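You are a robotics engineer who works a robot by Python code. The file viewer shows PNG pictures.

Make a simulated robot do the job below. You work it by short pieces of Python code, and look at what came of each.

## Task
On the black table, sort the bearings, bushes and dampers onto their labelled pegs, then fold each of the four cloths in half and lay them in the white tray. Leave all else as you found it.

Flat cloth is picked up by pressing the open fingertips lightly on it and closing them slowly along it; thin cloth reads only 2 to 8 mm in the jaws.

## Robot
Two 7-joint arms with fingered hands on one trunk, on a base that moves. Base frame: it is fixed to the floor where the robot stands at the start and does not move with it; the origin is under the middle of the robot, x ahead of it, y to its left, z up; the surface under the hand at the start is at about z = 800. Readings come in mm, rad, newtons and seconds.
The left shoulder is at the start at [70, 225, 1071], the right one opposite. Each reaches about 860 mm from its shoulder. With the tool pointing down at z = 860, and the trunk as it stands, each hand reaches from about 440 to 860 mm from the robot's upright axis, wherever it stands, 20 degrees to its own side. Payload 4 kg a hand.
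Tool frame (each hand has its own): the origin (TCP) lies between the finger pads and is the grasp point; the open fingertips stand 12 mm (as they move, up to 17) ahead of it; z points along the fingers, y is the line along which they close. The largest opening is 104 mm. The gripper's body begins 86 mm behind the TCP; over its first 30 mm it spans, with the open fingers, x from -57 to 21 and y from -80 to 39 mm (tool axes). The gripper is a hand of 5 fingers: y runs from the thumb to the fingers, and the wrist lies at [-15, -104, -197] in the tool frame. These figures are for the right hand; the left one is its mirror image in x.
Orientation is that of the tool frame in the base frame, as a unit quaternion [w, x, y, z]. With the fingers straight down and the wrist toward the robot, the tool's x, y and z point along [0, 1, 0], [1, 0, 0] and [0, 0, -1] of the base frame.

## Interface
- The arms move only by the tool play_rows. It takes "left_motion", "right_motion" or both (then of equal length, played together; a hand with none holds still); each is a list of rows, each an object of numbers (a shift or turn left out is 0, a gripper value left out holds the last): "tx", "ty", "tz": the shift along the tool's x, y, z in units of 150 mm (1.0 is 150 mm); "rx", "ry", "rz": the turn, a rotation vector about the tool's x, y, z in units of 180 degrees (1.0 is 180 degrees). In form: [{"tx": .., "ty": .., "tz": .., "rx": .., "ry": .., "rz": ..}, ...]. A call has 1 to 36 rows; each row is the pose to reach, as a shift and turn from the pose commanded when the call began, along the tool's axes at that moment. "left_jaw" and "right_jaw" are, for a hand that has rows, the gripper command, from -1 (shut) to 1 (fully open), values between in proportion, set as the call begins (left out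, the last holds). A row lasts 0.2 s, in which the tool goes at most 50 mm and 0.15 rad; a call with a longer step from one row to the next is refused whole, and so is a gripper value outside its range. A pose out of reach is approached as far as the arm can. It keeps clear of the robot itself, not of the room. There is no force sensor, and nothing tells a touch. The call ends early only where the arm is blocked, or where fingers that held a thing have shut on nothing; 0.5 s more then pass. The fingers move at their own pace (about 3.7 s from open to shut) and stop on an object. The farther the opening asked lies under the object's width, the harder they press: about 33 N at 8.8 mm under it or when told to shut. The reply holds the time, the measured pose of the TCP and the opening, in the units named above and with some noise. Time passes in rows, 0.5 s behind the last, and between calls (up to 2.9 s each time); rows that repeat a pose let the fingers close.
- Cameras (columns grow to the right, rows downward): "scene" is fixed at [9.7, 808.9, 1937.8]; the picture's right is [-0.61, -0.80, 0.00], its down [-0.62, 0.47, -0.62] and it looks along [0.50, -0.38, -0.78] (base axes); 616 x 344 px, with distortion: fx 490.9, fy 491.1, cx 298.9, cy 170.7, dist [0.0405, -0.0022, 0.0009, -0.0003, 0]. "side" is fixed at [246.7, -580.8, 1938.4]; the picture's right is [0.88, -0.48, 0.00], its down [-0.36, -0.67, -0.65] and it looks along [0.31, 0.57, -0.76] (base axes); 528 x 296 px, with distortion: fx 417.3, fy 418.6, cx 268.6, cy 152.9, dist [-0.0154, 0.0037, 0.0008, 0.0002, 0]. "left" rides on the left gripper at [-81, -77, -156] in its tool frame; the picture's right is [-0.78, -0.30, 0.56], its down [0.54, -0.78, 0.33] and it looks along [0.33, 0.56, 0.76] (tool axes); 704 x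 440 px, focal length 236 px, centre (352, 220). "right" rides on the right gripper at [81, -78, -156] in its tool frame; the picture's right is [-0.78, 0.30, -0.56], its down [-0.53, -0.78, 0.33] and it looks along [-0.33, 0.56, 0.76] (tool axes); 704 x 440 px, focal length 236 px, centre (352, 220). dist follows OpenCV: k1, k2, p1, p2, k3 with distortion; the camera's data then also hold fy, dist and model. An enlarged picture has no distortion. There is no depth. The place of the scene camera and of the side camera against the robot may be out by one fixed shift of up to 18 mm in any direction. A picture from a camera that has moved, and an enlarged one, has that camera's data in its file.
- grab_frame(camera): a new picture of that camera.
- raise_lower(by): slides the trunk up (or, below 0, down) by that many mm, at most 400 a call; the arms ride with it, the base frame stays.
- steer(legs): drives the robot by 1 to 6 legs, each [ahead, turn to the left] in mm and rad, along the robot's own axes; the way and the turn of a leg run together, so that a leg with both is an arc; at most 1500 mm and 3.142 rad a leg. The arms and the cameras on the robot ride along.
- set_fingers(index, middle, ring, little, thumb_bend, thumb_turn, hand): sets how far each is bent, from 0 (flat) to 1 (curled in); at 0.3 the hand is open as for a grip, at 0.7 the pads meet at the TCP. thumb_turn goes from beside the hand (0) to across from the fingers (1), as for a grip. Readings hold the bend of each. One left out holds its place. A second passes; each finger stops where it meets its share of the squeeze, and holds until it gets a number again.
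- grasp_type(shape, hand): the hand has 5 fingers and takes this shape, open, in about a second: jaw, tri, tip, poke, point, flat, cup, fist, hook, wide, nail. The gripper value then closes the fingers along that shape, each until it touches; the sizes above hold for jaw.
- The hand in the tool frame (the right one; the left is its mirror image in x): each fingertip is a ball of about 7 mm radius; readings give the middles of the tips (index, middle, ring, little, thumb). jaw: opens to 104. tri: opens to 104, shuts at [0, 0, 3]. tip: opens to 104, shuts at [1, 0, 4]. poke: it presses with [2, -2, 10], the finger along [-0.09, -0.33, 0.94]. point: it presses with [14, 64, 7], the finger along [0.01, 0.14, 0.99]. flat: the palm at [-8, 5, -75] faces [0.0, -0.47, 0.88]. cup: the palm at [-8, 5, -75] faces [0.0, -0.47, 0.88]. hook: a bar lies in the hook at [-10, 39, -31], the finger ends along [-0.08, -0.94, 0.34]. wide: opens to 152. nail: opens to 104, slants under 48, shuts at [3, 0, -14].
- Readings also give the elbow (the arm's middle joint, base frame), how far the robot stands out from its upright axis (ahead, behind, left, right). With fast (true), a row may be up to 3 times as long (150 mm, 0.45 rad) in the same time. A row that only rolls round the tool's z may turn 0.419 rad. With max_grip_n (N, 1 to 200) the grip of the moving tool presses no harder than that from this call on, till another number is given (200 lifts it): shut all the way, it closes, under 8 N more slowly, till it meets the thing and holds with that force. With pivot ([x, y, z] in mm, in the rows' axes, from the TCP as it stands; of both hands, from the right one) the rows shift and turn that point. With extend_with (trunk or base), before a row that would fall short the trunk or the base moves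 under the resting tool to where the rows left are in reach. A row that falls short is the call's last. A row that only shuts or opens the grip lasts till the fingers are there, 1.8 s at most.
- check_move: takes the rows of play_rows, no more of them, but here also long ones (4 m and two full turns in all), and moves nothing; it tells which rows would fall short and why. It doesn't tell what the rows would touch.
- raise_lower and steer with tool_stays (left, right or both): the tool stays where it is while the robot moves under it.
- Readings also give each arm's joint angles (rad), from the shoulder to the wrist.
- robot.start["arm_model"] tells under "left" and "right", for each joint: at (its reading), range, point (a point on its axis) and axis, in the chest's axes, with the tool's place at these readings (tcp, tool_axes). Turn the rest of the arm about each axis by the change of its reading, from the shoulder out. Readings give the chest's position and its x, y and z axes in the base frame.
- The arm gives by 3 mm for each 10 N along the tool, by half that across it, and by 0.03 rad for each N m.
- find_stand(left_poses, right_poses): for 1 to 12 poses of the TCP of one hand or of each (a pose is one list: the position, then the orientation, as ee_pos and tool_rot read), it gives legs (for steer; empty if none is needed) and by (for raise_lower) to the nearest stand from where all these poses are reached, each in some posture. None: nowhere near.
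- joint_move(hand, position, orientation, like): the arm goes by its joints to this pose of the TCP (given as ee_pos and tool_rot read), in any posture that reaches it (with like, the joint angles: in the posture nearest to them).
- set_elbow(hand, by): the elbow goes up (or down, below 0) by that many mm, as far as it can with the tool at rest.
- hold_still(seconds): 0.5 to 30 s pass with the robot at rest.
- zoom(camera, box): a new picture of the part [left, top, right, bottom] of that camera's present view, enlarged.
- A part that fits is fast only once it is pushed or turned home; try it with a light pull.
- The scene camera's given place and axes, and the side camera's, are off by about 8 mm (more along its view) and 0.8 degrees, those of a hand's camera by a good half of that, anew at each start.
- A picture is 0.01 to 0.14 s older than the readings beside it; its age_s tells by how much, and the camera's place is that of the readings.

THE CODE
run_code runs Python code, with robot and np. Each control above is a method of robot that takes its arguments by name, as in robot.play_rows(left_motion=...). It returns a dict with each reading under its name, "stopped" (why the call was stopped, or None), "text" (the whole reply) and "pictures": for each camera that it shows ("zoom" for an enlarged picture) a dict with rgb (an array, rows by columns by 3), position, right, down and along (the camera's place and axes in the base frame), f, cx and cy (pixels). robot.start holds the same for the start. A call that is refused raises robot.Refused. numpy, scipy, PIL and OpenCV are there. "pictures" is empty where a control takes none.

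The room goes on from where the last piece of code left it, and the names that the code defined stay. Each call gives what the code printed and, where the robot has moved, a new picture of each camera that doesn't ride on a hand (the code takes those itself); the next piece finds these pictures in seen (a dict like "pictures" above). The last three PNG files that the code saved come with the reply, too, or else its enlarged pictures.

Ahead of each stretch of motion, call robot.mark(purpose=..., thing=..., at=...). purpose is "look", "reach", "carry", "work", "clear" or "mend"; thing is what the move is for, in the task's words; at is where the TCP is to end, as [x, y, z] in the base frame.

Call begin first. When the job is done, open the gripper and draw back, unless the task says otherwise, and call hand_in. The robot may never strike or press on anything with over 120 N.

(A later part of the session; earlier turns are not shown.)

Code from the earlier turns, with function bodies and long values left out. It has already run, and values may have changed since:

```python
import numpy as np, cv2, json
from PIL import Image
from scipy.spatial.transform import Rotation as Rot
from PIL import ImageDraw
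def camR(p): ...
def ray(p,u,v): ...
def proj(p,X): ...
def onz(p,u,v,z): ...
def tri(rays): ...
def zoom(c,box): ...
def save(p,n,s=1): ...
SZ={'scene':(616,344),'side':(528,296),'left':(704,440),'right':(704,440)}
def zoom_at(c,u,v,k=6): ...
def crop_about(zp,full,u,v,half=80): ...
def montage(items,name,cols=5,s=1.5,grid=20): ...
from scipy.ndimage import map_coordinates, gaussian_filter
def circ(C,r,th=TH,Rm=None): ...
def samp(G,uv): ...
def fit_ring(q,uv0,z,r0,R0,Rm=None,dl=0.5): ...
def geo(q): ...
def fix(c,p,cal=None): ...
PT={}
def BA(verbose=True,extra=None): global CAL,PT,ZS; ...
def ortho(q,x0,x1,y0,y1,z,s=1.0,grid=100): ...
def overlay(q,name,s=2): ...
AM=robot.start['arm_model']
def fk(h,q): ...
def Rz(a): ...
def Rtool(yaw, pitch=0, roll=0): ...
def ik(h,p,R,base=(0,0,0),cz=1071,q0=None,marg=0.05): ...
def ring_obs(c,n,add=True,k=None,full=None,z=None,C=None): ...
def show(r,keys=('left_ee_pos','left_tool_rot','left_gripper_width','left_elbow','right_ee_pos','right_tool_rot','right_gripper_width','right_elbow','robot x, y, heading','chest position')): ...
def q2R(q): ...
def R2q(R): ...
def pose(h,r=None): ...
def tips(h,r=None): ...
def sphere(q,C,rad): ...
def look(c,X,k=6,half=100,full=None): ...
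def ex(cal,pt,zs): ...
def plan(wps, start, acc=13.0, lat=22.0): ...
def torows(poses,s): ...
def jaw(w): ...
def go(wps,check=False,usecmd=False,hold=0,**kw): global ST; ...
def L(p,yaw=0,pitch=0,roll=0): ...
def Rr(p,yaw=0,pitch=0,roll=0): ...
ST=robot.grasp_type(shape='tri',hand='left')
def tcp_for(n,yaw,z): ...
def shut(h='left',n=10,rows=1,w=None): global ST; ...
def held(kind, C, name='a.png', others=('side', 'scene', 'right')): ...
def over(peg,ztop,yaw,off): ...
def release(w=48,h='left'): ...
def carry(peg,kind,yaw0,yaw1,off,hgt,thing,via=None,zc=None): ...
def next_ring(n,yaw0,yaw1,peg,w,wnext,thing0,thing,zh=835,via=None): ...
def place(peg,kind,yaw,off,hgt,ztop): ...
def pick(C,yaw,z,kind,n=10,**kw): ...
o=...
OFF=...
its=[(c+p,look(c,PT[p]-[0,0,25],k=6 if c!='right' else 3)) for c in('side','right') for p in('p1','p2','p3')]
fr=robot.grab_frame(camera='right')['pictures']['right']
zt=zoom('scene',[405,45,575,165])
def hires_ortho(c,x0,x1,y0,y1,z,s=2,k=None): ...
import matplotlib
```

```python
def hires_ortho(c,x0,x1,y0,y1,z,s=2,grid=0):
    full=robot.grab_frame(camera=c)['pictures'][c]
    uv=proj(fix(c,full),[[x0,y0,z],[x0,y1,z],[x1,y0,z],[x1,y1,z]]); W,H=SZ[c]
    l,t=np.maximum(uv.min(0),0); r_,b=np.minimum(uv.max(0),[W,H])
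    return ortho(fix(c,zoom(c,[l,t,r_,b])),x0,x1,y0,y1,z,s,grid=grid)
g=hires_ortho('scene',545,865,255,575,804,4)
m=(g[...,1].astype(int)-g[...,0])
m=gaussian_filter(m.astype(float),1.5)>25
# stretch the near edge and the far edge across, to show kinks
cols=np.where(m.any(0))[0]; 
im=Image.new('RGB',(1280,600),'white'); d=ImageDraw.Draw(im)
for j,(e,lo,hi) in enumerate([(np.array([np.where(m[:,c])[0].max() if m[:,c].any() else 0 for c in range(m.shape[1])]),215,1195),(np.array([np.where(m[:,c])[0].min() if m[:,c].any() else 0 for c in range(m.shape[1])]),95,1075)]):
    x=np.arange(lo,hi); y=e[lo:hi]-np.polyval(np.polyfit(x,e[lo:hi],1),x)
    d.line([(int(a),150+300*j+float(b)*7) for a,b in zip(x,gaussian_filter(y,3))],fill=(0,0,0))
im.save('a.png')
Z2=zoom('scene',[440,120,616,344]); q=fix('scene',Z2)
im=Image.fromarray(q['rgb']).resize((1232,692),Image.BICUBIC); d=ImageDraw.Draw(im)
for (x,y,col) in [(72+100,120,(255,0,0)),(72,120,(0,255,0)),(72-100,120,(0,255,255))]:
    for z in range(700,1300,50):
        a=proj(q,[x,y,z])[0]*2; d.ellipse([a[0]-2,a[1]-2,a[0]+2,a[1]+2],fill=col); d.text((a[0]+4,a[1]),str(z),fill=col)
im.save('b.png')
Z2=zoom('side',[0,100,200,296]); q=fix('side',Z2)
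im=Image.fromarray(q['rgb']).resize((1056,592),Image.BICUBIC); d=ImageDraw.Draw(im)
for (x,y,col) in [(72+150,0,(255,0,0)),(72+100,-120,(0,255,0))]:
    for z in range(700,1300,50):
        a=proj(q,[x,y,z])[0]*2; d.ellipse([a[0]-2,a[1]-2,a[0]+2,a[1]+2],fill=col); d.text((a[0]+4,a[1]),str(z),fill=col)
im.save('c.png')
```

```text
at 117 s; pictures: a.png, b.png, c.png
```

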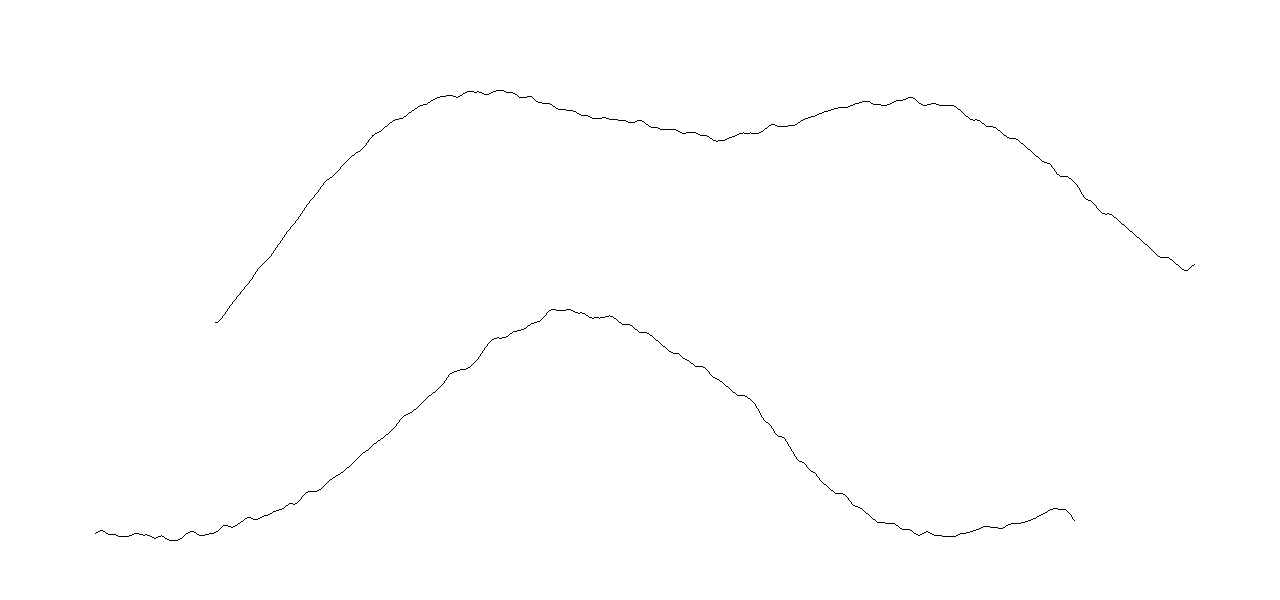

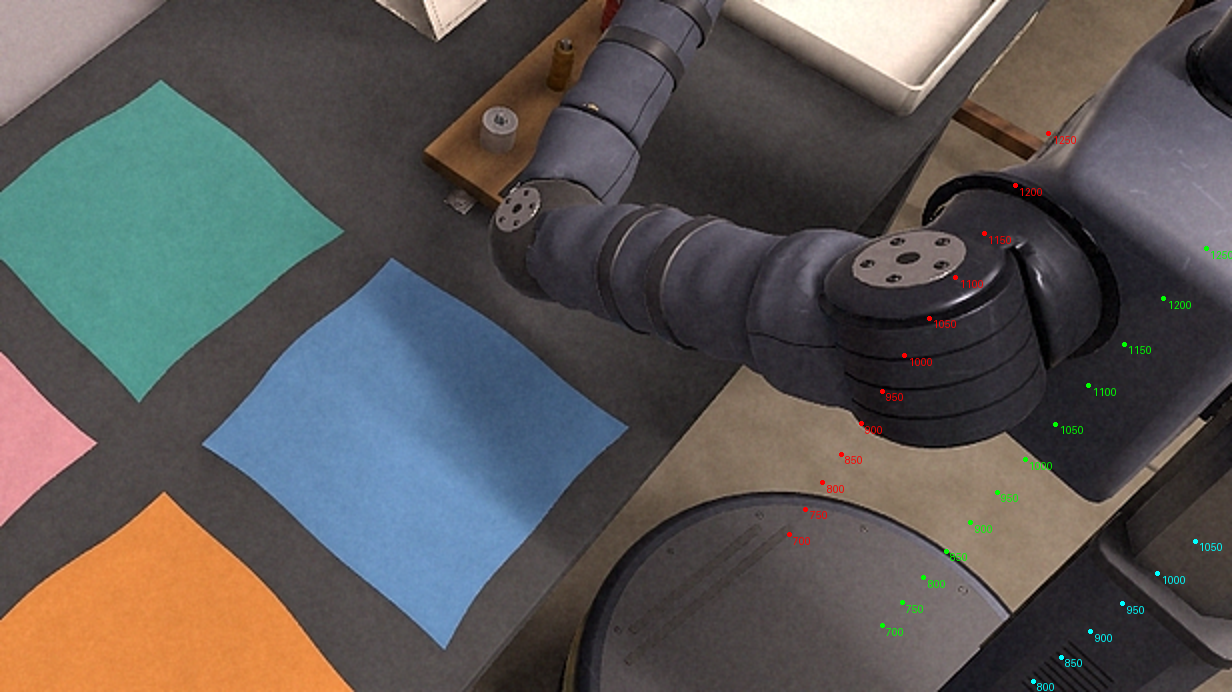

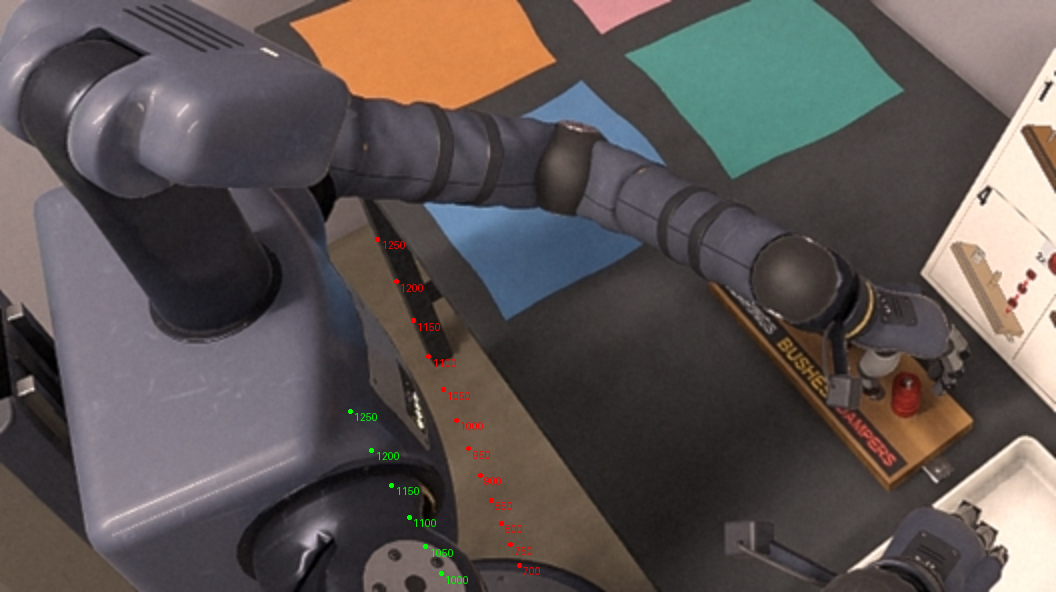

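```python
import time
TA=10.0
def T2B(u,v): return (Rz(TA)@np.array([u,v,0.]))[:2]
def B2T(p): return (Rz(-TA)@np.array([p[0],p[1],0.]))[:2]
PT['oNL']=PT['oNR']+PT['oFL']-PT['oFR']
CL={}
for k in 'bgop':
    FL,FR,NL,NR=[PT[k+s][:2] for s in('FL','FR','NL','NR')]
    c=(FL+FR+NL+NR)/4; dv=(FL+NL-FR-NR)/2; du=(FL+FR-NL-NR)/2
    a=(np.degrees(np.arctan2(dv[1],dv[0]))-90+np.degrees(np.arctan2(du[1],du[0])))/2
    CL[k]=(c,a); print(k,c.round(1),round(a,1),np.linalg.norm(du).round(1),np.linalg.norm(dv).round(1),B2T(c).round())
TC=np.array([562.,-347.]); TYAW=10.4-90; print(B2T(TC))
HALF=96.; TOE=8.; ROLL=5.
def pair(c,z,a,pitch=0,half=None,toe=None,roll=None):
    half=HALF if half is None else half; toe=TOE if toe is None else toe; roll=ROLL if roll is None else roll
    out={}
    for h,s in(('left',1),('right',-1)):
        p=np.r_[c[0],c[1],z]+Rz(a)@np.array([0,s*half,0])
        R=Rz(a)@Rot.from_euler('y',-pitch,degrees=True).as_matrix()@Rtool(-s*toe,0,-s*roll)
        out[h]=(p,R)
    return out
def tray_pt(s): return TC+(Rz(TYAW)@np.array([s,0,0]))[:2]
TASK={k:[pair(CL[k][0],813,CL[k][1]),pair(CL[k][0],980,CL[k][1])] for k in CL}
TASK['T']=[pair(tray_pt(130),930,TYAW),pair(tray_pt(10),825,TYAW,20),pair(tray_pt(-120),830,TYAW,10)]
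def sw(h,P,base,cz=1170):
    s=1 if h=='left' else -1
    sh=np.r_[base[0],base[1],cz]+Rz(base[2])@np.array([70,s*225,0]); w=P[0]+P[1]@np.array([s*15,-104,-197])
    return np.linalg.norm(w-sh), Rz(-base[2])@(w-np.r_[base[0],base[1],cz])
def okdist(task,base,mx=615):
    for PP in TASK[task]:
        for h in PP:
            d,w=sw(h,PP[h],base); s=1 if h=='left' else -1
            if d>mx or d<250 or w[0]<215 or s*w[1]<-130: return False
    return True
for u in (60,100,140,170):
    for v in range(-100,401,50):
        b=T2B(u,v); row=''
        for t in 'bgopT':
            hs=[a for a in range(-90,91,5) if okdist(t,(b[0],b[1],a+TA))]
            row+=f'  {t}:'+(f'{hs[0]:4d}..{hs[-1]:4d}' if hs else '    --    ')
        print(u,f'{v:5d}',row)
```

```text
b [399.1 357.8] 11.2 252.2 249.0 [455. 283.]
g [703.5 414.2] 7.2 252.4 249.2 [765. 286.]
o [343.3 662. ] 6.2 251.6 248.9 [453. 592.]
p [647.6 718.6] 12.2 252.5 249.5 [763. 595.]
[ 493.20603954 -439.31856614]
60  -100   b:  20..  60  g:    --      o:    --      p:    --      T:    --    
60   -50   b:  15..  60  g:    --      o:    --      p:    --      T:    --    
60     0   b:   5..  45  g:    --      o:    --      p:    --      T:    --    
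60    50   b:  -5..  35  g:    --      o:    --      p:    --      T:    --    
60   100   b:   5..  25  g:   5..  10  o:  35..  40  p:    --      T:    --    
60   150   b:  10..  15  g:   0..  10  o:  30..  50  p:    --      T:    --    
60   200   b:    --      g:  -5..  10  o:  25..  60  p:    --      T:    --    
60   250   b:    --      g: -10..  10  o:  15..  60  p:    --      T:    --    
60   300   b:    --      g: -10..  10  o:  10..  50  p:    --      T:    --    
60   350   b:  -5..  -5  g: -15..   5  o:   0..  35  p:  10..  10  T:    --    
60   400   b: -10..  -5  g: -15..   0  o:   0..  25  p:   5..  10  T:    --    
100  -100   b:  25..  70  g:    --      o:    --      p:    --      T: -45.. -40
100   -50   b:  15..  55  g:    --      o:    --      p:    --      T: -55.. -50
100     0   b:   5..  45  g:  10..  10  o:    --      p:    --      T: -60.. -60
100    50   b:  10..  30  g:   0..  15  o:    --      p:    --      T:    --    
100   100   b:  15..  20  g:  -5..  20  o:  40..  50  p:    --      T:    --    
100   150   b:    --      g: -10..  20  o:  35..  55  p:    --      T:    --    
100   200   b:    --      g: -15..  20  o:  25..  65  p:    --      T:    --    
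100   250   b:    --      g: -20..  20  o:  20..  60  p:    --      T:    --    
100   300   b:    --      g: -20..  15  o:  10..  45  p:  10..  15  T:    --    
100   350   b:    --      g: -25..  15  o:   0..  35  p:   5..  20  T:    --    
100   400   b:    --      g: -25..  10  o:  10..  20  p:  -5..  20  T:    --    
140  -100   b:  25..  70  g:    --      o:    --      p:    --      T: -40.. -35
140   -50   b:  15..  55  g:  10..  15  o:    --      p:    --      T: -60.. -45
140     0   b:   5..  40  g:   5..  20  o:    --      p:    --      T: -65.. -55
140    50   b:  20..  30  g:   0..  25  o:    --      p:    --      T: -70.. -65
140   100   b:    --      g:  -5..  25  o:  45..  55  p:    --      T:    --    
140   150   b:    --      g: -10..  30  o:  40..  65  p:    --      T:    --    
140   200   b:    --      g: -20..  30  o:  30..  70  p:    --      T:    --    
140   250   b:    --      g: -25..  30  o:  20..  60  p:  10..  20  T:    --    
140   300   b:    --      g: -30..  25  o:  10..  45  p:   5..  25  T:    --    
140   350   b:    --      g: -30..  20  o:  15..  35  p:   0..  30  T:    --    
140   400   b:    --      g: -35..  15  o:    --      p:  -5..  30  T:    --    
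170  -100   b:  30..  70  g:  15..  15  o:    --      p:    --      T:    --    
170   -50   b:  20..  55  g:  10..  25  o:    --      p:    --      T: -55.. -40
170     0   b:  15..  40  g:   5..  30  o:    --      p:    --      T: -75.. -50
170    50   b:    --      g:   0..  30  o:  50..  50  p:    --      T: -75.. -65
170   100   b:    --      g:  -5..  35  o:  45..  60  p:    --      T: -80.. -75
170   150   b:    --      g: -15..  35  o:  40..  70  p:    --      T:    --    
170   200   b:    --      g: -20..  35  o:  35..  75  p:  15..  20  T:    --    
170   250   b:    --      g: -25..  30  o:  25..  60  p:  10..  25  T:    --    
170   300   b:    --      g: -30..  25  o:  20..  50  p:   5..  30  T:    --    
170   350   b:    --      g: -35..  20  o:    --      p:   0..  35  T:    --    
170   400   b:    --      g: -40..  15  o:    --      p:  -5..  40  T:    --
at 117 s; pictures: none, as the robot has not moved
```

```python
HALF=100.; TOE=12.; ROLL=0.
def ikbest(h,P,base,cz=1170):
    s=1 if h=='left' else -1; best=None; rg=np.array(AM[h]['range'])
    for q0 in([0.3,1.1,-0.2,1.8,0.9,-1.3,0.5],[1.0,0.3,-0.9,1.6,0.6,-1.6,0.8],[0.2,1.4,0.6,1.8,1.2,-1.0,0.3],[1.4,0.3,-1.4,1.4,1.2,-1.4,0.5]):
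        q,e,el=ik(h,P[0],P[1],base,cz,q0=q0,marg=0.12)
        m=np.minimum(q-rg[:,0],rg[:,1]-q).min(); sc=e-m
        if best is None or sc<best[0]: best=(sc,q,e,el,m)
    return best[1:]
def testpose(name,PP,base):
    for h in PP:
        q,e,el,m=ikbest(h,PP[h],base); print(name,h,q.round(2),'err',round(e,1),'marg',round(m,2),'elbow',el.round())
b=T2B(141,-9.5)
testpose('blue',pair(CL['b'][0],813,CL['b'][1]),(b[0],b[1],32))
testpose('green',pair(CL['g'][0],813,CL['g'][1]),(b[0],b[1],24))
for hd in(-50,):
    for s,z,pt in[(120,1000,0),(120,930,0),(20,825,18),(-120,1020,0),(-120,930,0),(-20,825,-15)]:
        testpose(f'tray {hd} {s} {z}',pair(tray_pt(s),z,TYAW,pt),(b[0],b[1],hd))
def basepose(r=None):
    r=r or ST; a=np.array(r['chest axes'][0]); c=r['chest position']; return np.array([c[0],c[1],np.degrees(np.arctan2(a[1],a[0]))])
def drive(base,legs):
    x,y,a=base
    for d,t in legs:
        ch=d*(np.sinc(t/2/np.pi)); m=np.radians(a)+t/2; x+=ch*np.cos(m); y+=ch*np.sin(m); a+=np.degrees(t)
    return np.array([x,y,a])
def preimage(PP,b_now,b_then):
    M=Rz(b_now[2]-b_then[2]); return {h:(M@(p-[b_then[0],b_then[1],0])+[b_now[0],b_now[1],0],M@R) for h,(p,R) in PP.items()}
b0=basepose(); LEG=[[70,np.radians(32)]]; b1_=drive(b0,LEG); print(b0,b1_,B2T(b1_))
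PRE=preimage(pair(CL['b'][0],925,CL['b'][1],1.5),b0,b1_); print(PRE['left'][0],PRE['right'][0])
p,R=pose('left')
W1=[({'left':(p+[0,0,62],R)},30,22),(PRE,42,0)]
go(W1,check=True)
```

```text
blue left [ 0.1   1.01 -0.39  2.15  0.88 -1.03  0.13] err 0.0 marg 0.37 elbow [-34. 495. 990.]
blue right [ 1.13  0.07 -1.78  2.    0.51 -1.88  2.05] err 0.0 marg 0.13 elbow [ 574.   15. 1026.]
green left [ 0.96  0.51 -0.84  1.02  1.07 -0.97 -0.24] err 0.0 marg 0.91 elbow [ 282.  485. 1013.]
green right [ 1.22  0.07 -1.53  1.13  0.61 -1.22  1.31] err 0.1 marg 0.47 elbow [ 581.  -38. 1057.]
tray -50 120 1000 left [ 1.44  0.46 -1.21  1.11  1.41 -1.14 -0.13] err 0.0 marg 0.86 elbow [ 651.  -42. 1136.]
tray -50 120 1000 right [ 1.5   0.36 -1.39  1.63  0.86 -1.69  1.47] err 0.0 marg 0.32 elbow [ 140. -488. 1151.]
tray -50 120 930 left [ 1.33  0.46 -1.25  1.1   1.38 -1.02 -0.16] err 0.0 marg 0.86 elbow [ 648.  -38. 1104.]
tray -50 120 930 right [ 1.38  0.37 -1.45  1.62  0.75 -1.6   1.51] err 0.0 marg 0.4 elbow [ 135. -485. 1112.]
tray -50 20 825 left [ 0.57  0.68 -0.67  1.62  1.01 -0.75 -0.27] err 0.0 marg 0.89 elbow [609. 114. 955.]
tray -50 20 825 right [ 0.55  0.09 -1.09  1.77 -0.43 -1.77  1.21] err 0.0 marg 0.23 elbow [ 120. -329.  893.]
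tray -50 -120 1020 left [ 0.86  0.99 -0.51  2.04  1.36 -1.47  0.06] err 0.0 marg 0.48 elbow [ 664.  161. 1059.]
tray -50 -120 1020 right [ 1.82  0.02 -1.6   2.    1.29 -1.86  2.23] err 0.0 marg 0.15 elbow [ 228. -420. 1252.]
tray -50 -120 930 left [ 0.56  0.94 -0.43  2.04  1.19 -1.34 -0.03] err 0.0 marg 0.47 elbow [ 636.  179. 1008.]
tray -50 -120 930 right [ 1.6   0.   -1.73  2.    1.05 -1.85  2.28] err 0.0 marg 0.16 elbow [ 239. -424. 1177.]
tray -50 -20 825 left [ 1.18  0.72 -1.36  1.45  1.35 -1.09 -0.02] err 0.0 marg 0.91 elbow [ 669.   50. 1074.]
tray -50 -20 825 right [ 1.16  0.29 -1.5   1.75  0.78 -1.61  1.75] err 0.0 marg 0.4 elbow [ 144. -459. 1043.]
[69.  -0.2  0. ] [135.41717539  18.84481858  32.        ] [136.63225262  -4.95642229]
[507.73914828 240.9780263  925.        ] [436.6603229   54.03471782 925.        ]
14 rows: right hand would fall short: row 7, 8, 9, 10, 11 (row 7: joint 4 at its end (1 is at the shoulder); short by 38.0 mm and 0.07 rad; the last pose is in reach with the trunk moved by 50.0 mm; with extend_with the robot looks for a place from which the rows are in reach)
left fingertips at the last pose, as now bent (base frame): [[527.0, 218.0, 921.0], [537.0, 234.0, 921.0], [514.0, 267.0, 980.0], [519.0, 278.0, 986.0], [482.0, 258.0, 920.0]]
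right fingertips at the last pose, as now bent (base frame): [[494.0, 51.0, 923.0], [493.0, 34.0, 923.0], [490.0, 18.0, 927.0], [485.0, 3.0, 946.0], [378.0, 63.0, 922.0]]
at 117 s; pictures: scene, side
```

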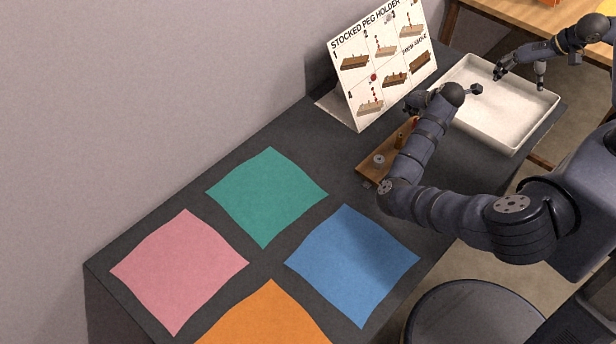

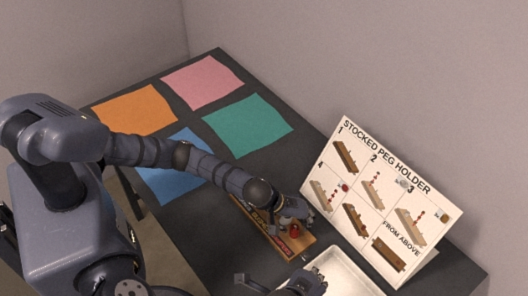

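```python
for hd in (30,36):
    LEG=[[0,np.radians(hd)]]; b1_=drive(b0,LEG)
    testpose('blue',pair(CL['b'][0],813,CL['b'][1]),b1_); testpose('blue up',pair(CL['b'][0],1020,CL['b'][1]),b1_)
    PRE=preimage(pair(CL['b'][0],925,CL['b'][1],1.5),b0,b1_); print(PRE['left'][0],PRE['right'][0])
    W1=[({'left':(p+[0,0,62],R),**Rr([495,-270,990],27)},30,22),({**L([585,95,930],-25),**Rr([545,-120,965],10)},42,80),(PRE,42,0)]
    go(W1+[(preimage(pair(CL['b'][0],814,CL['b'][1],1.5),b0,b1_),40,0),(preimage(pair(CL['b'][0],1020,CL['b'][1],1.5),b0,b1_),40,0)],check=True)
```

```text
blue left [ 0.26  0.78 -0.36  1.96  0.84 -1.19  0.01] err 0.0 marg 0.55 elbow [-27. 465. 942.]
blue right [ 1.1   0.17 -1.65  1.89  0.46 -1.74  1.81] err 0.0 marg 0.27 elbow [ 513.  -45. 1020.]
blue up left [ 1.36  1.2  -1.17  2.08  1.39 -1.18  0.36] err 0.0 marg 0.43 elbow [ -15.  558. 1149.]
blue up right [ 1.66  0.15 -1.49  2.01  1.08 -1.85  1.88] err 0.0 marg 0.15 elbow [ 541.  -22. 1201.]
[566.09625894 239.42759162 925.        ] [501.58496024  50.11754873 925.        ]
27 rows: every row is in reach
left fingertips at the last pose, as now bent (base frame): [[586.0, 218.0, 1016.0], [595.0, 233.0, 1016.0], [571.0, 266.0, 1075.0], [576.0, 277.0, 1081.0], [540.0, 256.0, 1015.0]]
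right fingertips at the last pose, as now bent (base frame): [[559.0, 50.0, 1018.0], [558.0, 33.0, 1018.0], [556.0, 16.0, 1022.0], [552.0, 1.0, 1041.0], [443.0, 57.0, 1017.0]]
blue left [ 0.46  0.74 -0.6   1.88  0.86 -1.16  0.03] err 0.0 marg 0.63 elbow [-30. 470. 952.]
blue right [ 1.09  0.28 -1.64  1.97  0.46 -1.79  1.86] err 0.1 marg 0.22 elbow [ 531.  -31. 1020.]
blue up left [ 0.95  0.81 -0.6   2.    1.18 -1.54  0.23] err 0.0 marg 0.47 elbow [  22.  528. 1047.]
blue up right [ 1.72  0.26 -1.55  2.09  1.14 -1.84  1.97] err 0.0 marg 0.17 elbow [ 556.   -7. 1219.]
[588.42101753 186.15417856 925.        ] [504.47483061   4.62446281 925.        ]
26 rows: every row is in reach
left fingertips at the last pose, as now bent (base frame): [[606.0, 163.0, 1016.0], [617.0, 177.0, 1016.0], [596.0, 212.0, 1075.0], [602.0, 223.0, 1081.0], [564.0, 205.0, 1015.0]]
right fingertips at the last pose, as now bent (base frame): [[562.0, -2.0, 1018.0], [559.0, -19.0, 1017.0], [555.0, -35.0, 1022.0], [550.0, -49.0, 1041.0], [447.0, 18.0, 1016.0]]
at 117 s; pictures: scene, side
```

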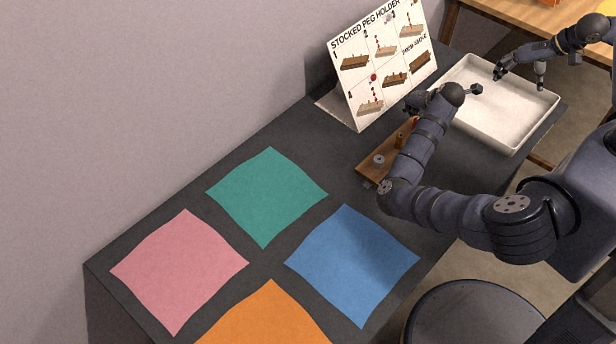

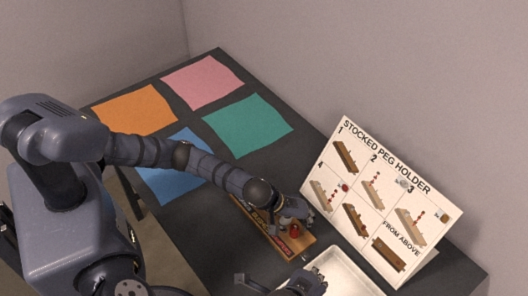

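```python
LEG=[[0,float(np.radians(30))]]; b1_=drive(b0,LEG)
PRE=preimage(pair(CL['b'][0],925,CL['b'][1],1.5),b0,b1_)
W1=[({'left':(p+[0,0,62],R),**Rr([495,-270,990],27)},30,22),({**L([585,95,930],-25),**Rr([545,-120,965],10)},42,80),(PRE,42,0)]
robot.mark(purpose='reach',thing='blue cloth',at=[399,358,814])
r=go(W1,right_jaw=jaw(56))
if not r['stopped']:
    ST=robot.grasp_type(shape='jaw',hand='left')
    ST=robot.steer(legs=LEG); show(ST); print(basepose())
save(robot.grab_frame(camera='left')['pictures']['left'],'a.png',1.2)
save(robot.grab_frame(camera='right')['pictures']['right'],'b.png',1.2)
its=[(c+p,look(c,PT[p]-[0,0,25])) for c in('side','scene') for p in('p1','p2','p3')]
montage(its,'c.png',cols=6,s=1.2)
```

```text
left 14 rows t 120.8 at [565.6 240.  923.5] err [-0.5  0.6 -1.5] rot [-0.46 -0.17  0.15] w 43.4 elbow [252.0, 509.0, 1044.0]
right 14 rows t 120.8 at [501.   51.2 924.9] err [-0.6  1.1 -0.1] rot [-0.    0.07 -0.15] w 55.8 elbow [457.0, -251.0, 1084.0]
t 123.9 stopped None {'left_ee_pos': [381.4, 455.3, 923.6], 'left_tool_rot': [0.011, 0.712, 0.702, 0.012], 'left_gripper_width': 97.7, 'left_elbow': [-25.0, 533.0, 1044.0], 'right_ee_pos': [419.4, 258.8, 924.6], 'right_tool_rot': [0.008, 0.553, 0.833, 0.008], 'right_gripper_width': 55.8, 'right_elbow': [531.0, -25.0, 1083.0], 'robot x, y, heading': [69.5, -2.1, 0.52], 'chest position': [69.7, 0.0, 1168.9]}
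[69.7         0.         29.81310152]
at 132 s; pictures: scene, side, a.png, b.png, c.png
```

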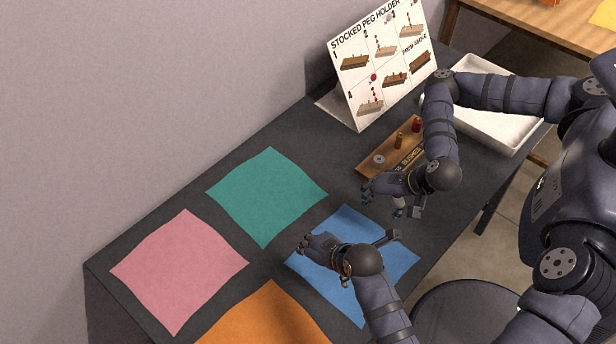

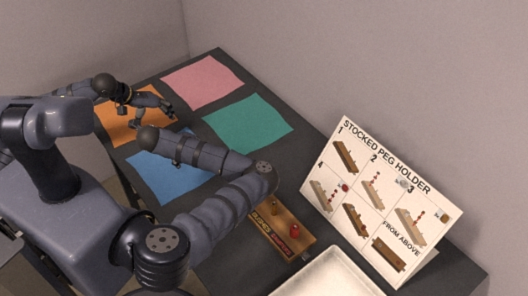

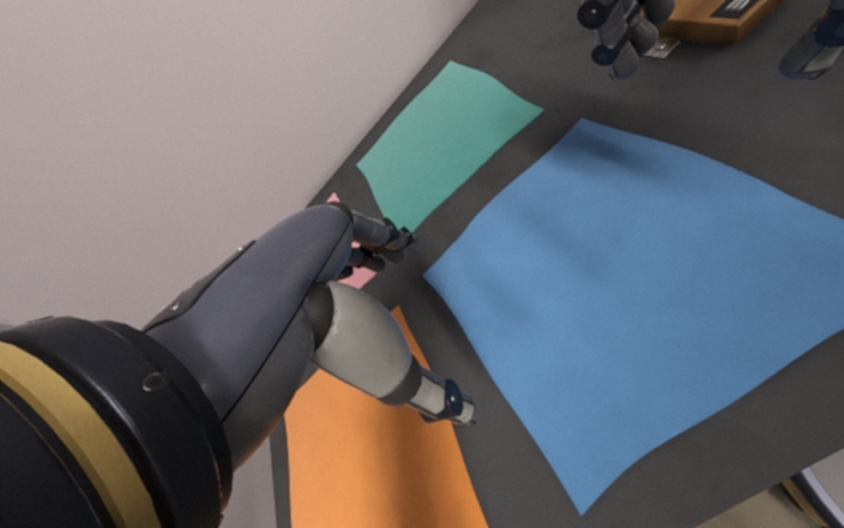

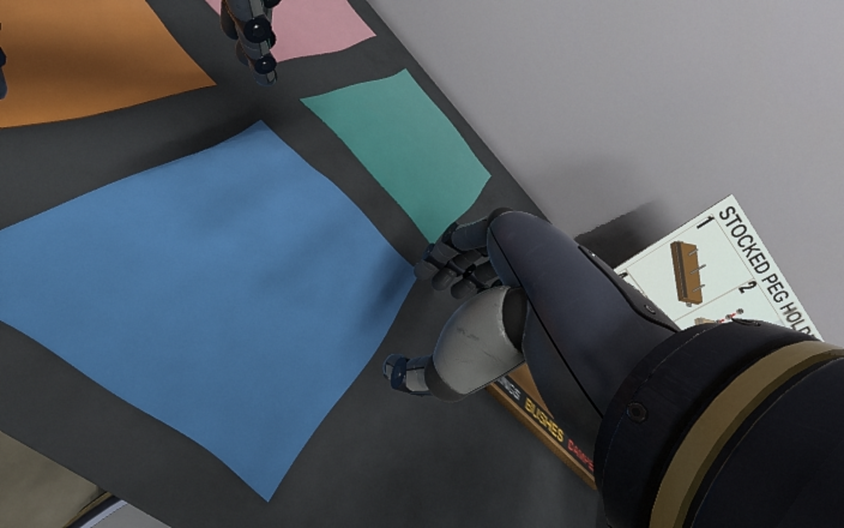

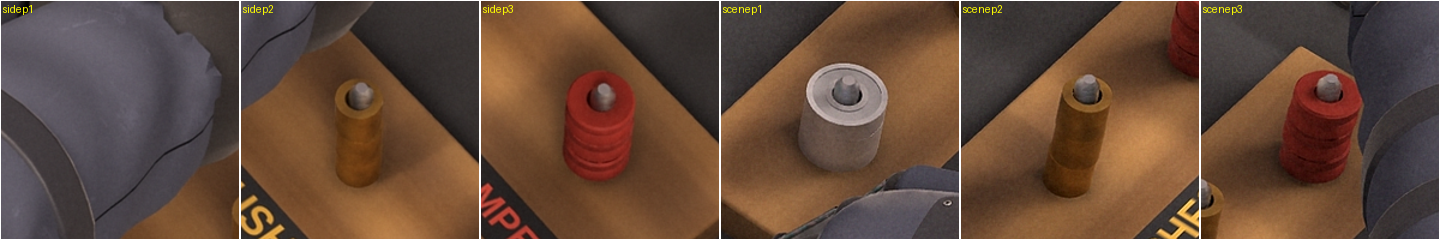

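```python
print(ST['right_fingertips'],ST['left_fingertips'])
c,a=CL['b']
r=go([(pair(c,832,a,1.5),16,0),(pair(c,814.3,a,1.5),6,0)],left_jaw=jaw(56))
print(r['left_fingertips'],r['right_fingertips']); print(tips('left').round(1),tips('right').round(1))
def handviews(name,k=2.2,half=170,s=1.0):
    its=[]
    for h in('left','right'):
        p,R=pose(h); o='right' if h=='left' else 'left'
        its+=[(h,look(h,p,k=k,half=half)),(h+' from '+o,look(o,p,k=k,half=half)),(h+' scene',look('scene',p,k=5,half=half)),(h+' side',look('side',p,k=5,half=half))]
    montage(its,name,cols=4,s=s)
handviews('a.png')
```

```text
[[7.0, 34.2, 3.9], [-10.8, 35.4, 4.0], [-27.1, 36.0, -0.6], [-41.8, 38.3, -13.0], [0.4, -36.1, 3.2]] [[-6.5, 60.0, 3.6], [11.2, 59.0, 4.1], [26.7, 60.0, -0.3], [43.2, 56.8, -19.3], [0.6, -59.9, 1.7]]
left 10 rows t 135.9 at [379.8 455.9 814.4] err [0.1 0.  0.1] rot [ 0.02  0.17 -0.07] w 56.7 elbow [-37.0, 514.0, 1009.0]
right 10 rows t 135.9 at [418.3 259.9 814.1] err [-0.2  0.2 -0.2] rot [-0.16  0.01  0.23] w 55.8 elbow [521.0, -33.0, 1046.0]
[[-6.1, 34.9, 3.8], [10.9, 34.7, 4.1], [26.9, 35.7, 0.5], [41.6, 36.6, -11.5], [0.0, -35.8, 2.5]] [[7.0, 34.2, 3.9], [-10.8, 35.4, 4.0], [-27.1, 36.0, -0.6], [-41.8, 38.3, -13.0], [0.4, -36.1, 3.2]]
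[[414.7 449.3 811.4]
 [414.7 466.3 811.1]
 [415.9 482.2 814.9]
 [416.8 496.9 827. ]
 [344.1 456.5 811.1]] [[447.  279.9 811. ]
 [455.2 264.1 811. ]
 [462.1 249.3 815.8]
 [469.7 236.7 828.4]
 [385.1 245.9 810. ]]
at 136 s; pictures: scene, side, a.png
```

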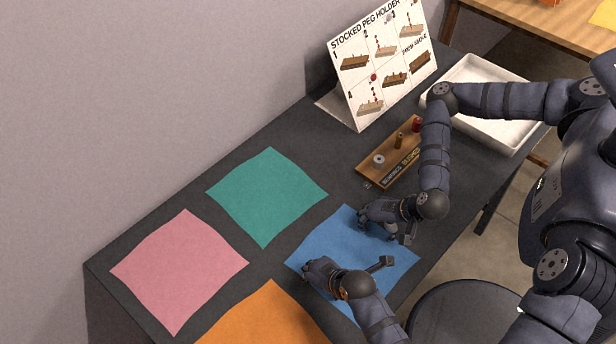

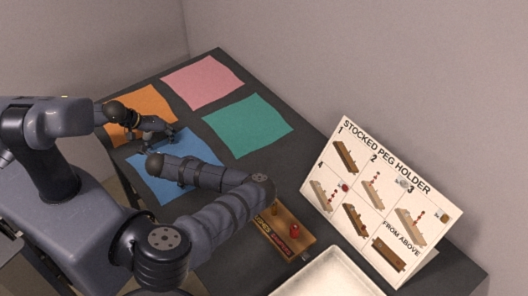

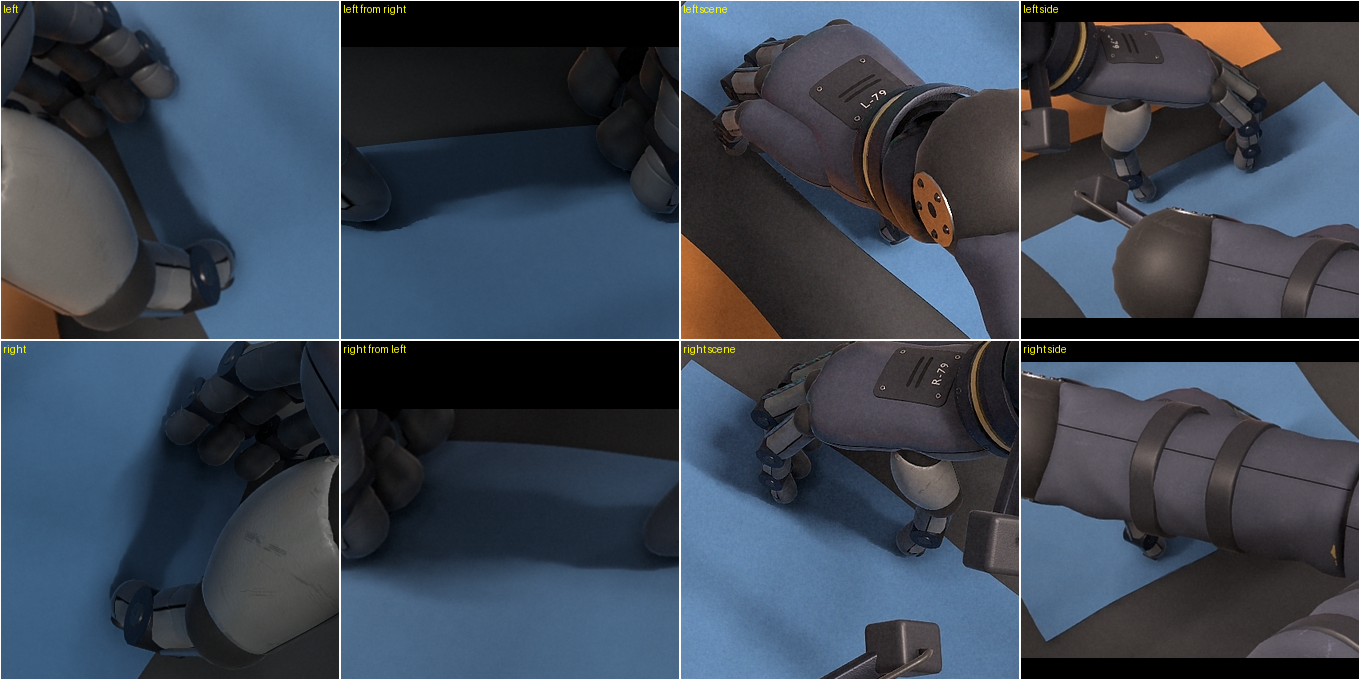

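```python
r=go([(pair(c,811.8,a,1.5),4,0)],usecmd=True)
print(tips('left')[[0,1,4],2].round(1),tips('right')[[0,1,4],2].round(1))
def both(w=None,rows=1,n=None):
    global ST
    v=-1.0 if w is None else jaw(w); kw=dict(left_motion=[{}]*rows,right_motion=[{}]*rows,left_jaw=v,right_jaw=v)
    if n: kw['max_grip_n']=n
    ST=robot.play_rows(**kw); print('t',ST['time_s'],ST['stopped'],[(ST[h+'_gripper_width'],ST[h+'_ee_pos']) for h in('left','right')]); return ST
robot.mark(purpose='work',thing='blue cloth',at=[399,358,812])
r=both(rows=12,n=20)
print(r['left_fingertips'],r['right_fingertips'])
handviews('a.png')
save(robot.grab_frame(camera='left')['pictures']['left'],'b.png',1.2)
save(robot.grab_frame(camera='right')['pictures']['right'],'c.png',1.2)
```

```text
left 1 rows t 136.3 at [379.8 456.  813.9] err [0.1 0.1 2.1] rot [-0.06  0.09 -0.07] w 56.7 elbow [-37.0, 514.0, 1009.0]
right 1 rows t 136.3 at [418.2 260.1 813.4] err [-0.3  0.4  1.6] rot [-0.    0.04  0.23] w 55.8 elbow [521.0, -33.0, 1045.0]
[810.9 810.7 810.5] [810.3 810.3 809.3]
t 140.3 stopped in row 1 (right hand): the held thing left the tool; the commanded pose is now the measured one [(0.0, [379.0, 456.2, 814.1]), (0.0, [417.1, 259.5, 814.1])]
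[[-5.6, 2.1, 3.9], [11.1, -0.8, 3.0], [27.9, 0.4, 1.3], [43.4, 0.5, -11.1], [0.2, -5.5, 2.9]] [[5.9, 0.3, 4.4], [-10.5, -0.2, 4.9], [-26.2, -1.2, 0.9], [-42.4, 2.7, -11.7], [0.1, -9.2, 3.6]]
at 150 s; pictures: scene, side, a.png, b.png, c.png
```

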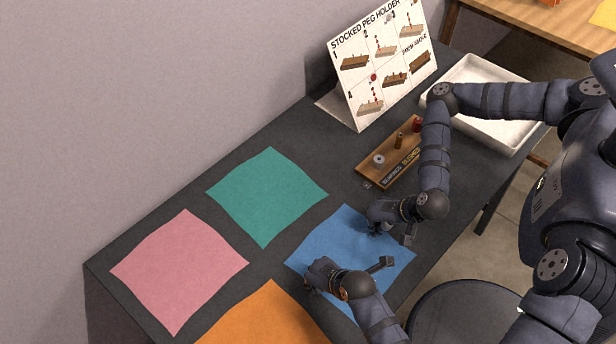

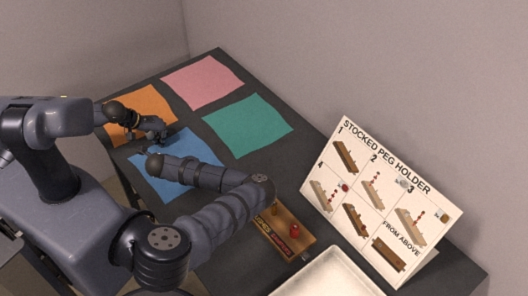

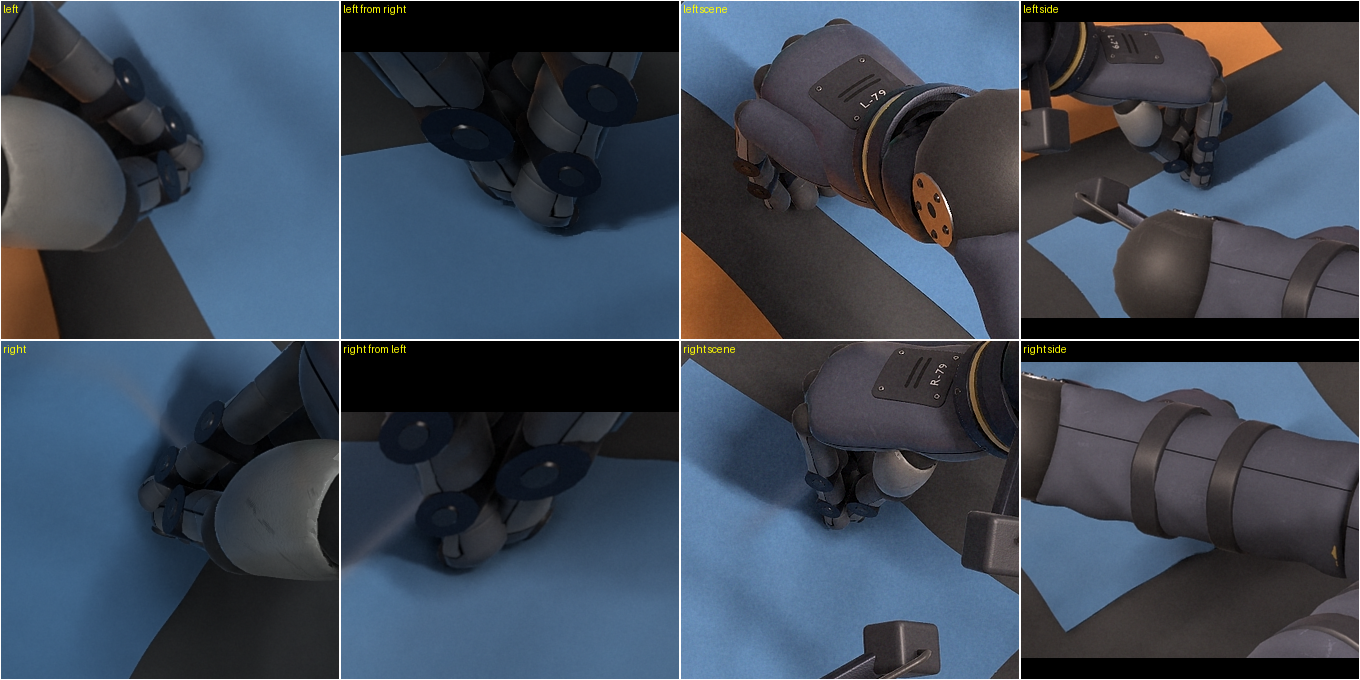

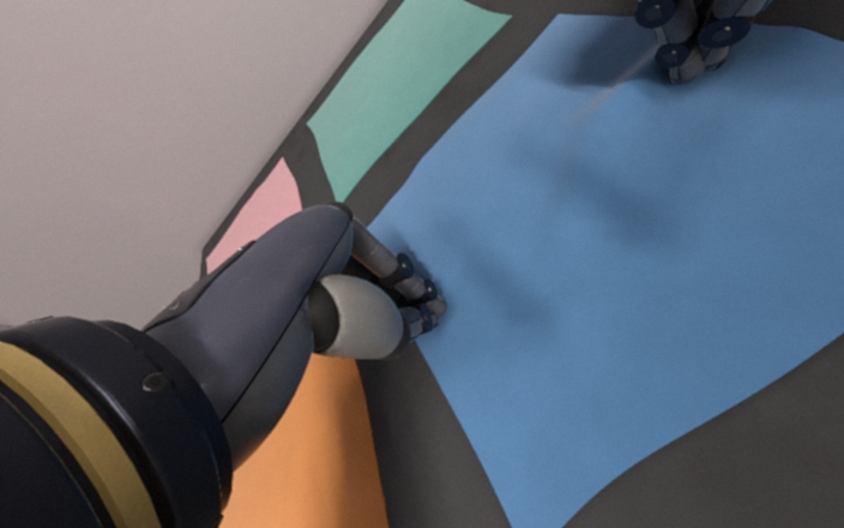

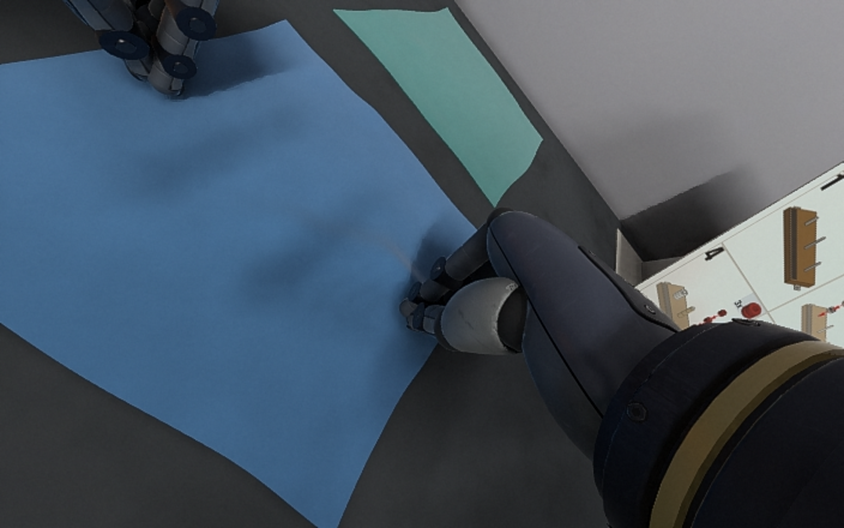

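```python
def marks(im,x1,y1,s,pts,col=(255,0,0)):
    im=Image.fromarray(im); d=ImageDraw.Draw(im)
    for p in pts:
        u,v=(y1-p[1])*s,(x1-p[0])*s; d.ellipse([u-2.5,v-2.5,u+2.5,v+2.5],outline=col)
    return np.array(im)
ims=[]
for cam in('scene','left','right'):
    im=hires_ortho(cam,220,580,180,540,803.6,1.3,grid=0) if cam=='scene' else ortho(fix(cam,robot.grab_frame(camera=cam)['pictures'][cam]),220,580,180,540,803.6,1.3,0)
    ims.append(marks(im,580,540,1.3,[PT['b'+k] for k in('FL','FR','NL','NR')]))
save(np.hstack(ims),'a.png')
p,R=pose('right')
q=look('right',p+[0,20,-10],k=2.5,half=220); q2=look('left',p+[0,20,-10],k=2.0,half=220)
def bright(a,g=1.8): return np.clip(a.astype(float)*g,0,255).astype(np.uint8)
save(bright(np.hstack([q['rgb'],q2['rgb']])),'b.png',1.5)
print(r['text'])
```

```text
time_s: 140.3
left_ee_pos: [379.0, 456.2, 814.1]
left_tool_rot: [0.007, 0.713, 0.702, 0.01]
left_gripper_width: 0.0
left_shape: jaw
left_bend: [0.7, 0.72, 0.72, 0.72, 0.7, 1.0]
left_fingertips: [[-5.6, 2.1, 3.9], [11.1, -0.8, 3.0], [27.9, 0.4, 1.3], [43.4, 0.5, -11.1], [0.2, -5.5, 2.9]]
left_joint angles: [0.445, 1.019, -0.709, 1.983, 0.904, -0.946, 0.22]
left_elbow: [-37.0, 514.0, 1009.0]
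right_ee_pos: [417.1, 259.5, 814.1]
right_tool_rot: [0.008, 0.549, 0.836, 0.008]
right_gripper_width: 0.0
right_shape: jaw
right_bend: [0.7, 0.71, 0.72, 0.72, 0.7, 1.0]
right_fingertips: [[5.9, 0.3, 4.4], [-10.5, -0.2, 4.9], [-26.2, -1.2, 0.9], [-42.4, 2.7, -11.7], [0.1, -9.2, 3.6]]
right_joint angles: [1.197, 0.145, -1.749, 1.897, 0.517, -1.714, 1.897]
right_elbow: [521.0, -34.0, 1045.0]
left joints allow a turn about the tool's z of: [3.316, -1.396]
right joints allow a turn about the tool's z of: [1.222, -1.396]
trunk travel left (down, up): [-664.0, 276.0]
robot x, y, heading: [69.5, -2.1, 0.52]
stands out: [550.0, 270.0, 580.0, 320.0]
chest position: [68.6, 0.1, 1168.5]
chest axes: [[0.8681, 0.4964, 0.0005], [-0.4964, 0.8681, -0.0002], [-0.0005, -0.0001, 1.0]]
stopped in row 1 (right hand): the held thing left the tool; the commanded pose is now the measured one
at 156 s; pictures: a.png, b.png
```

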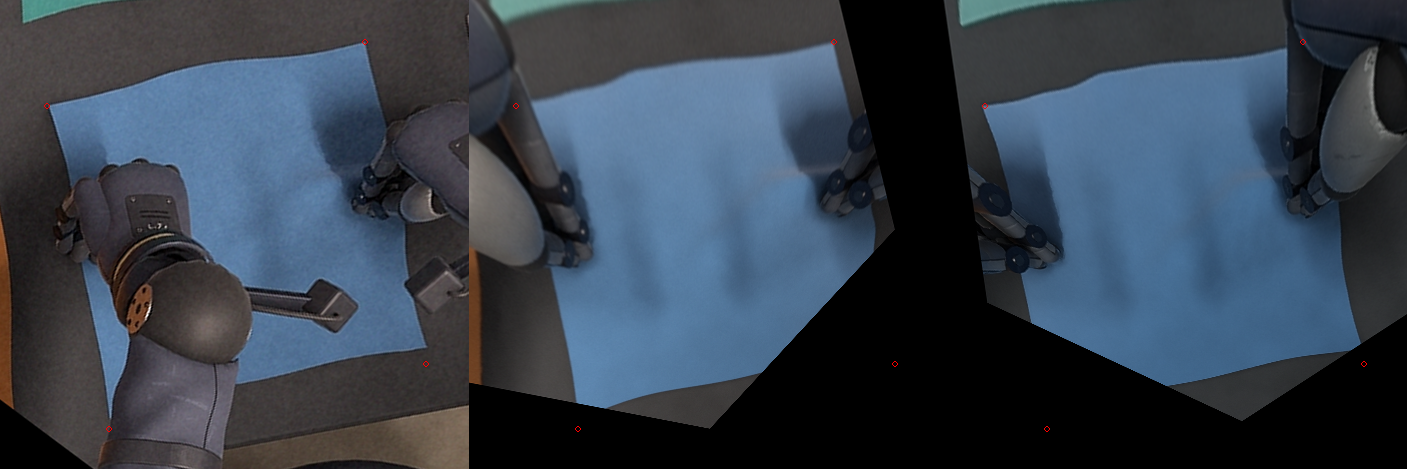

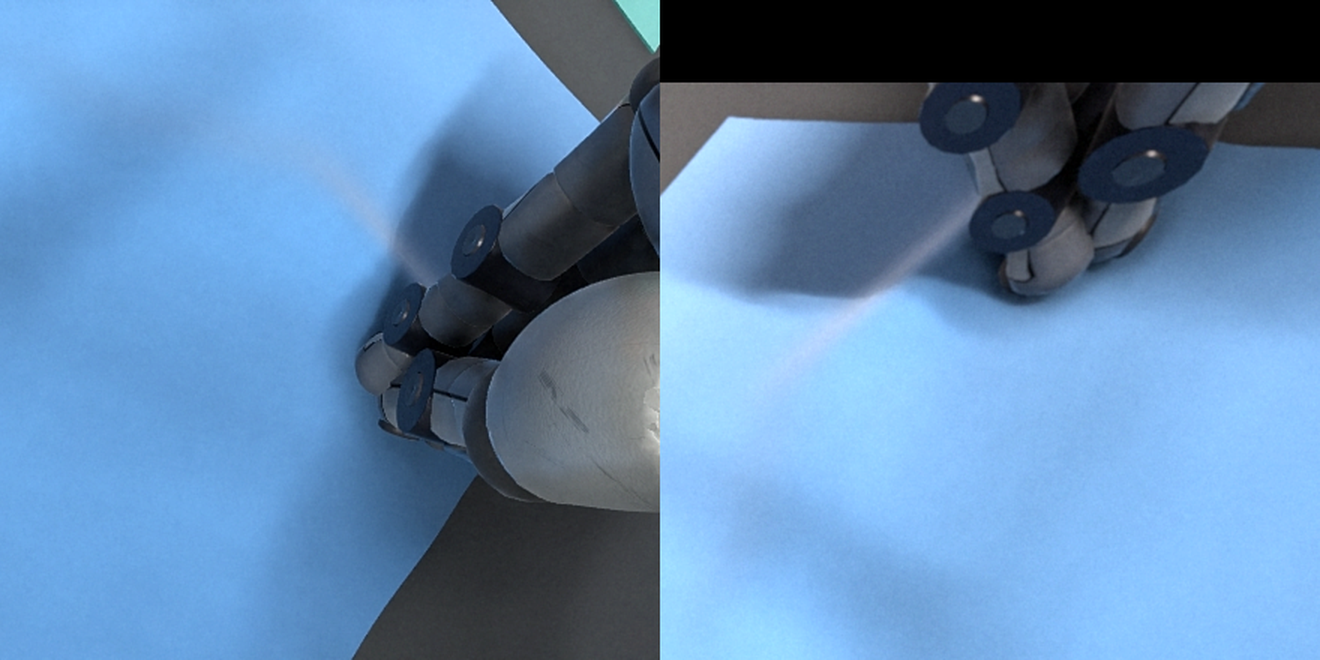

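```python
its=[]
for h,o in(('left','right'),('right','left')):
    T=tips(h); X=T[[0,4]].mean(0)
    for cam,k in((o,4),(h,6),('side' if h=='left' else 'scene',6)):
        q=look(cam,X,k=k,half=150 if cam in('left','right') else 60); q['rgb']=bright(q['rgb'],2.2)
        if q['rgb'].shape[0]!=300:
            q['rgb']=cv2.resize(q['rgb'],(300,300),interpolation=cv2.INTER_CUBIC); q['f']*=2.5; q['cx']=(q['cx']+.5)*2.5-.5; q['cy']=(q['cy']+.5)*2.5-.5
        its.append((h+' '+cam,q,np.vstack([sphere(fix(cam,q),t,7) for t in T[[0,4]]])))
montage(its,'a.png',cols=3,s=1.5)
```

```text
at 163 s; pictures: a.png
```

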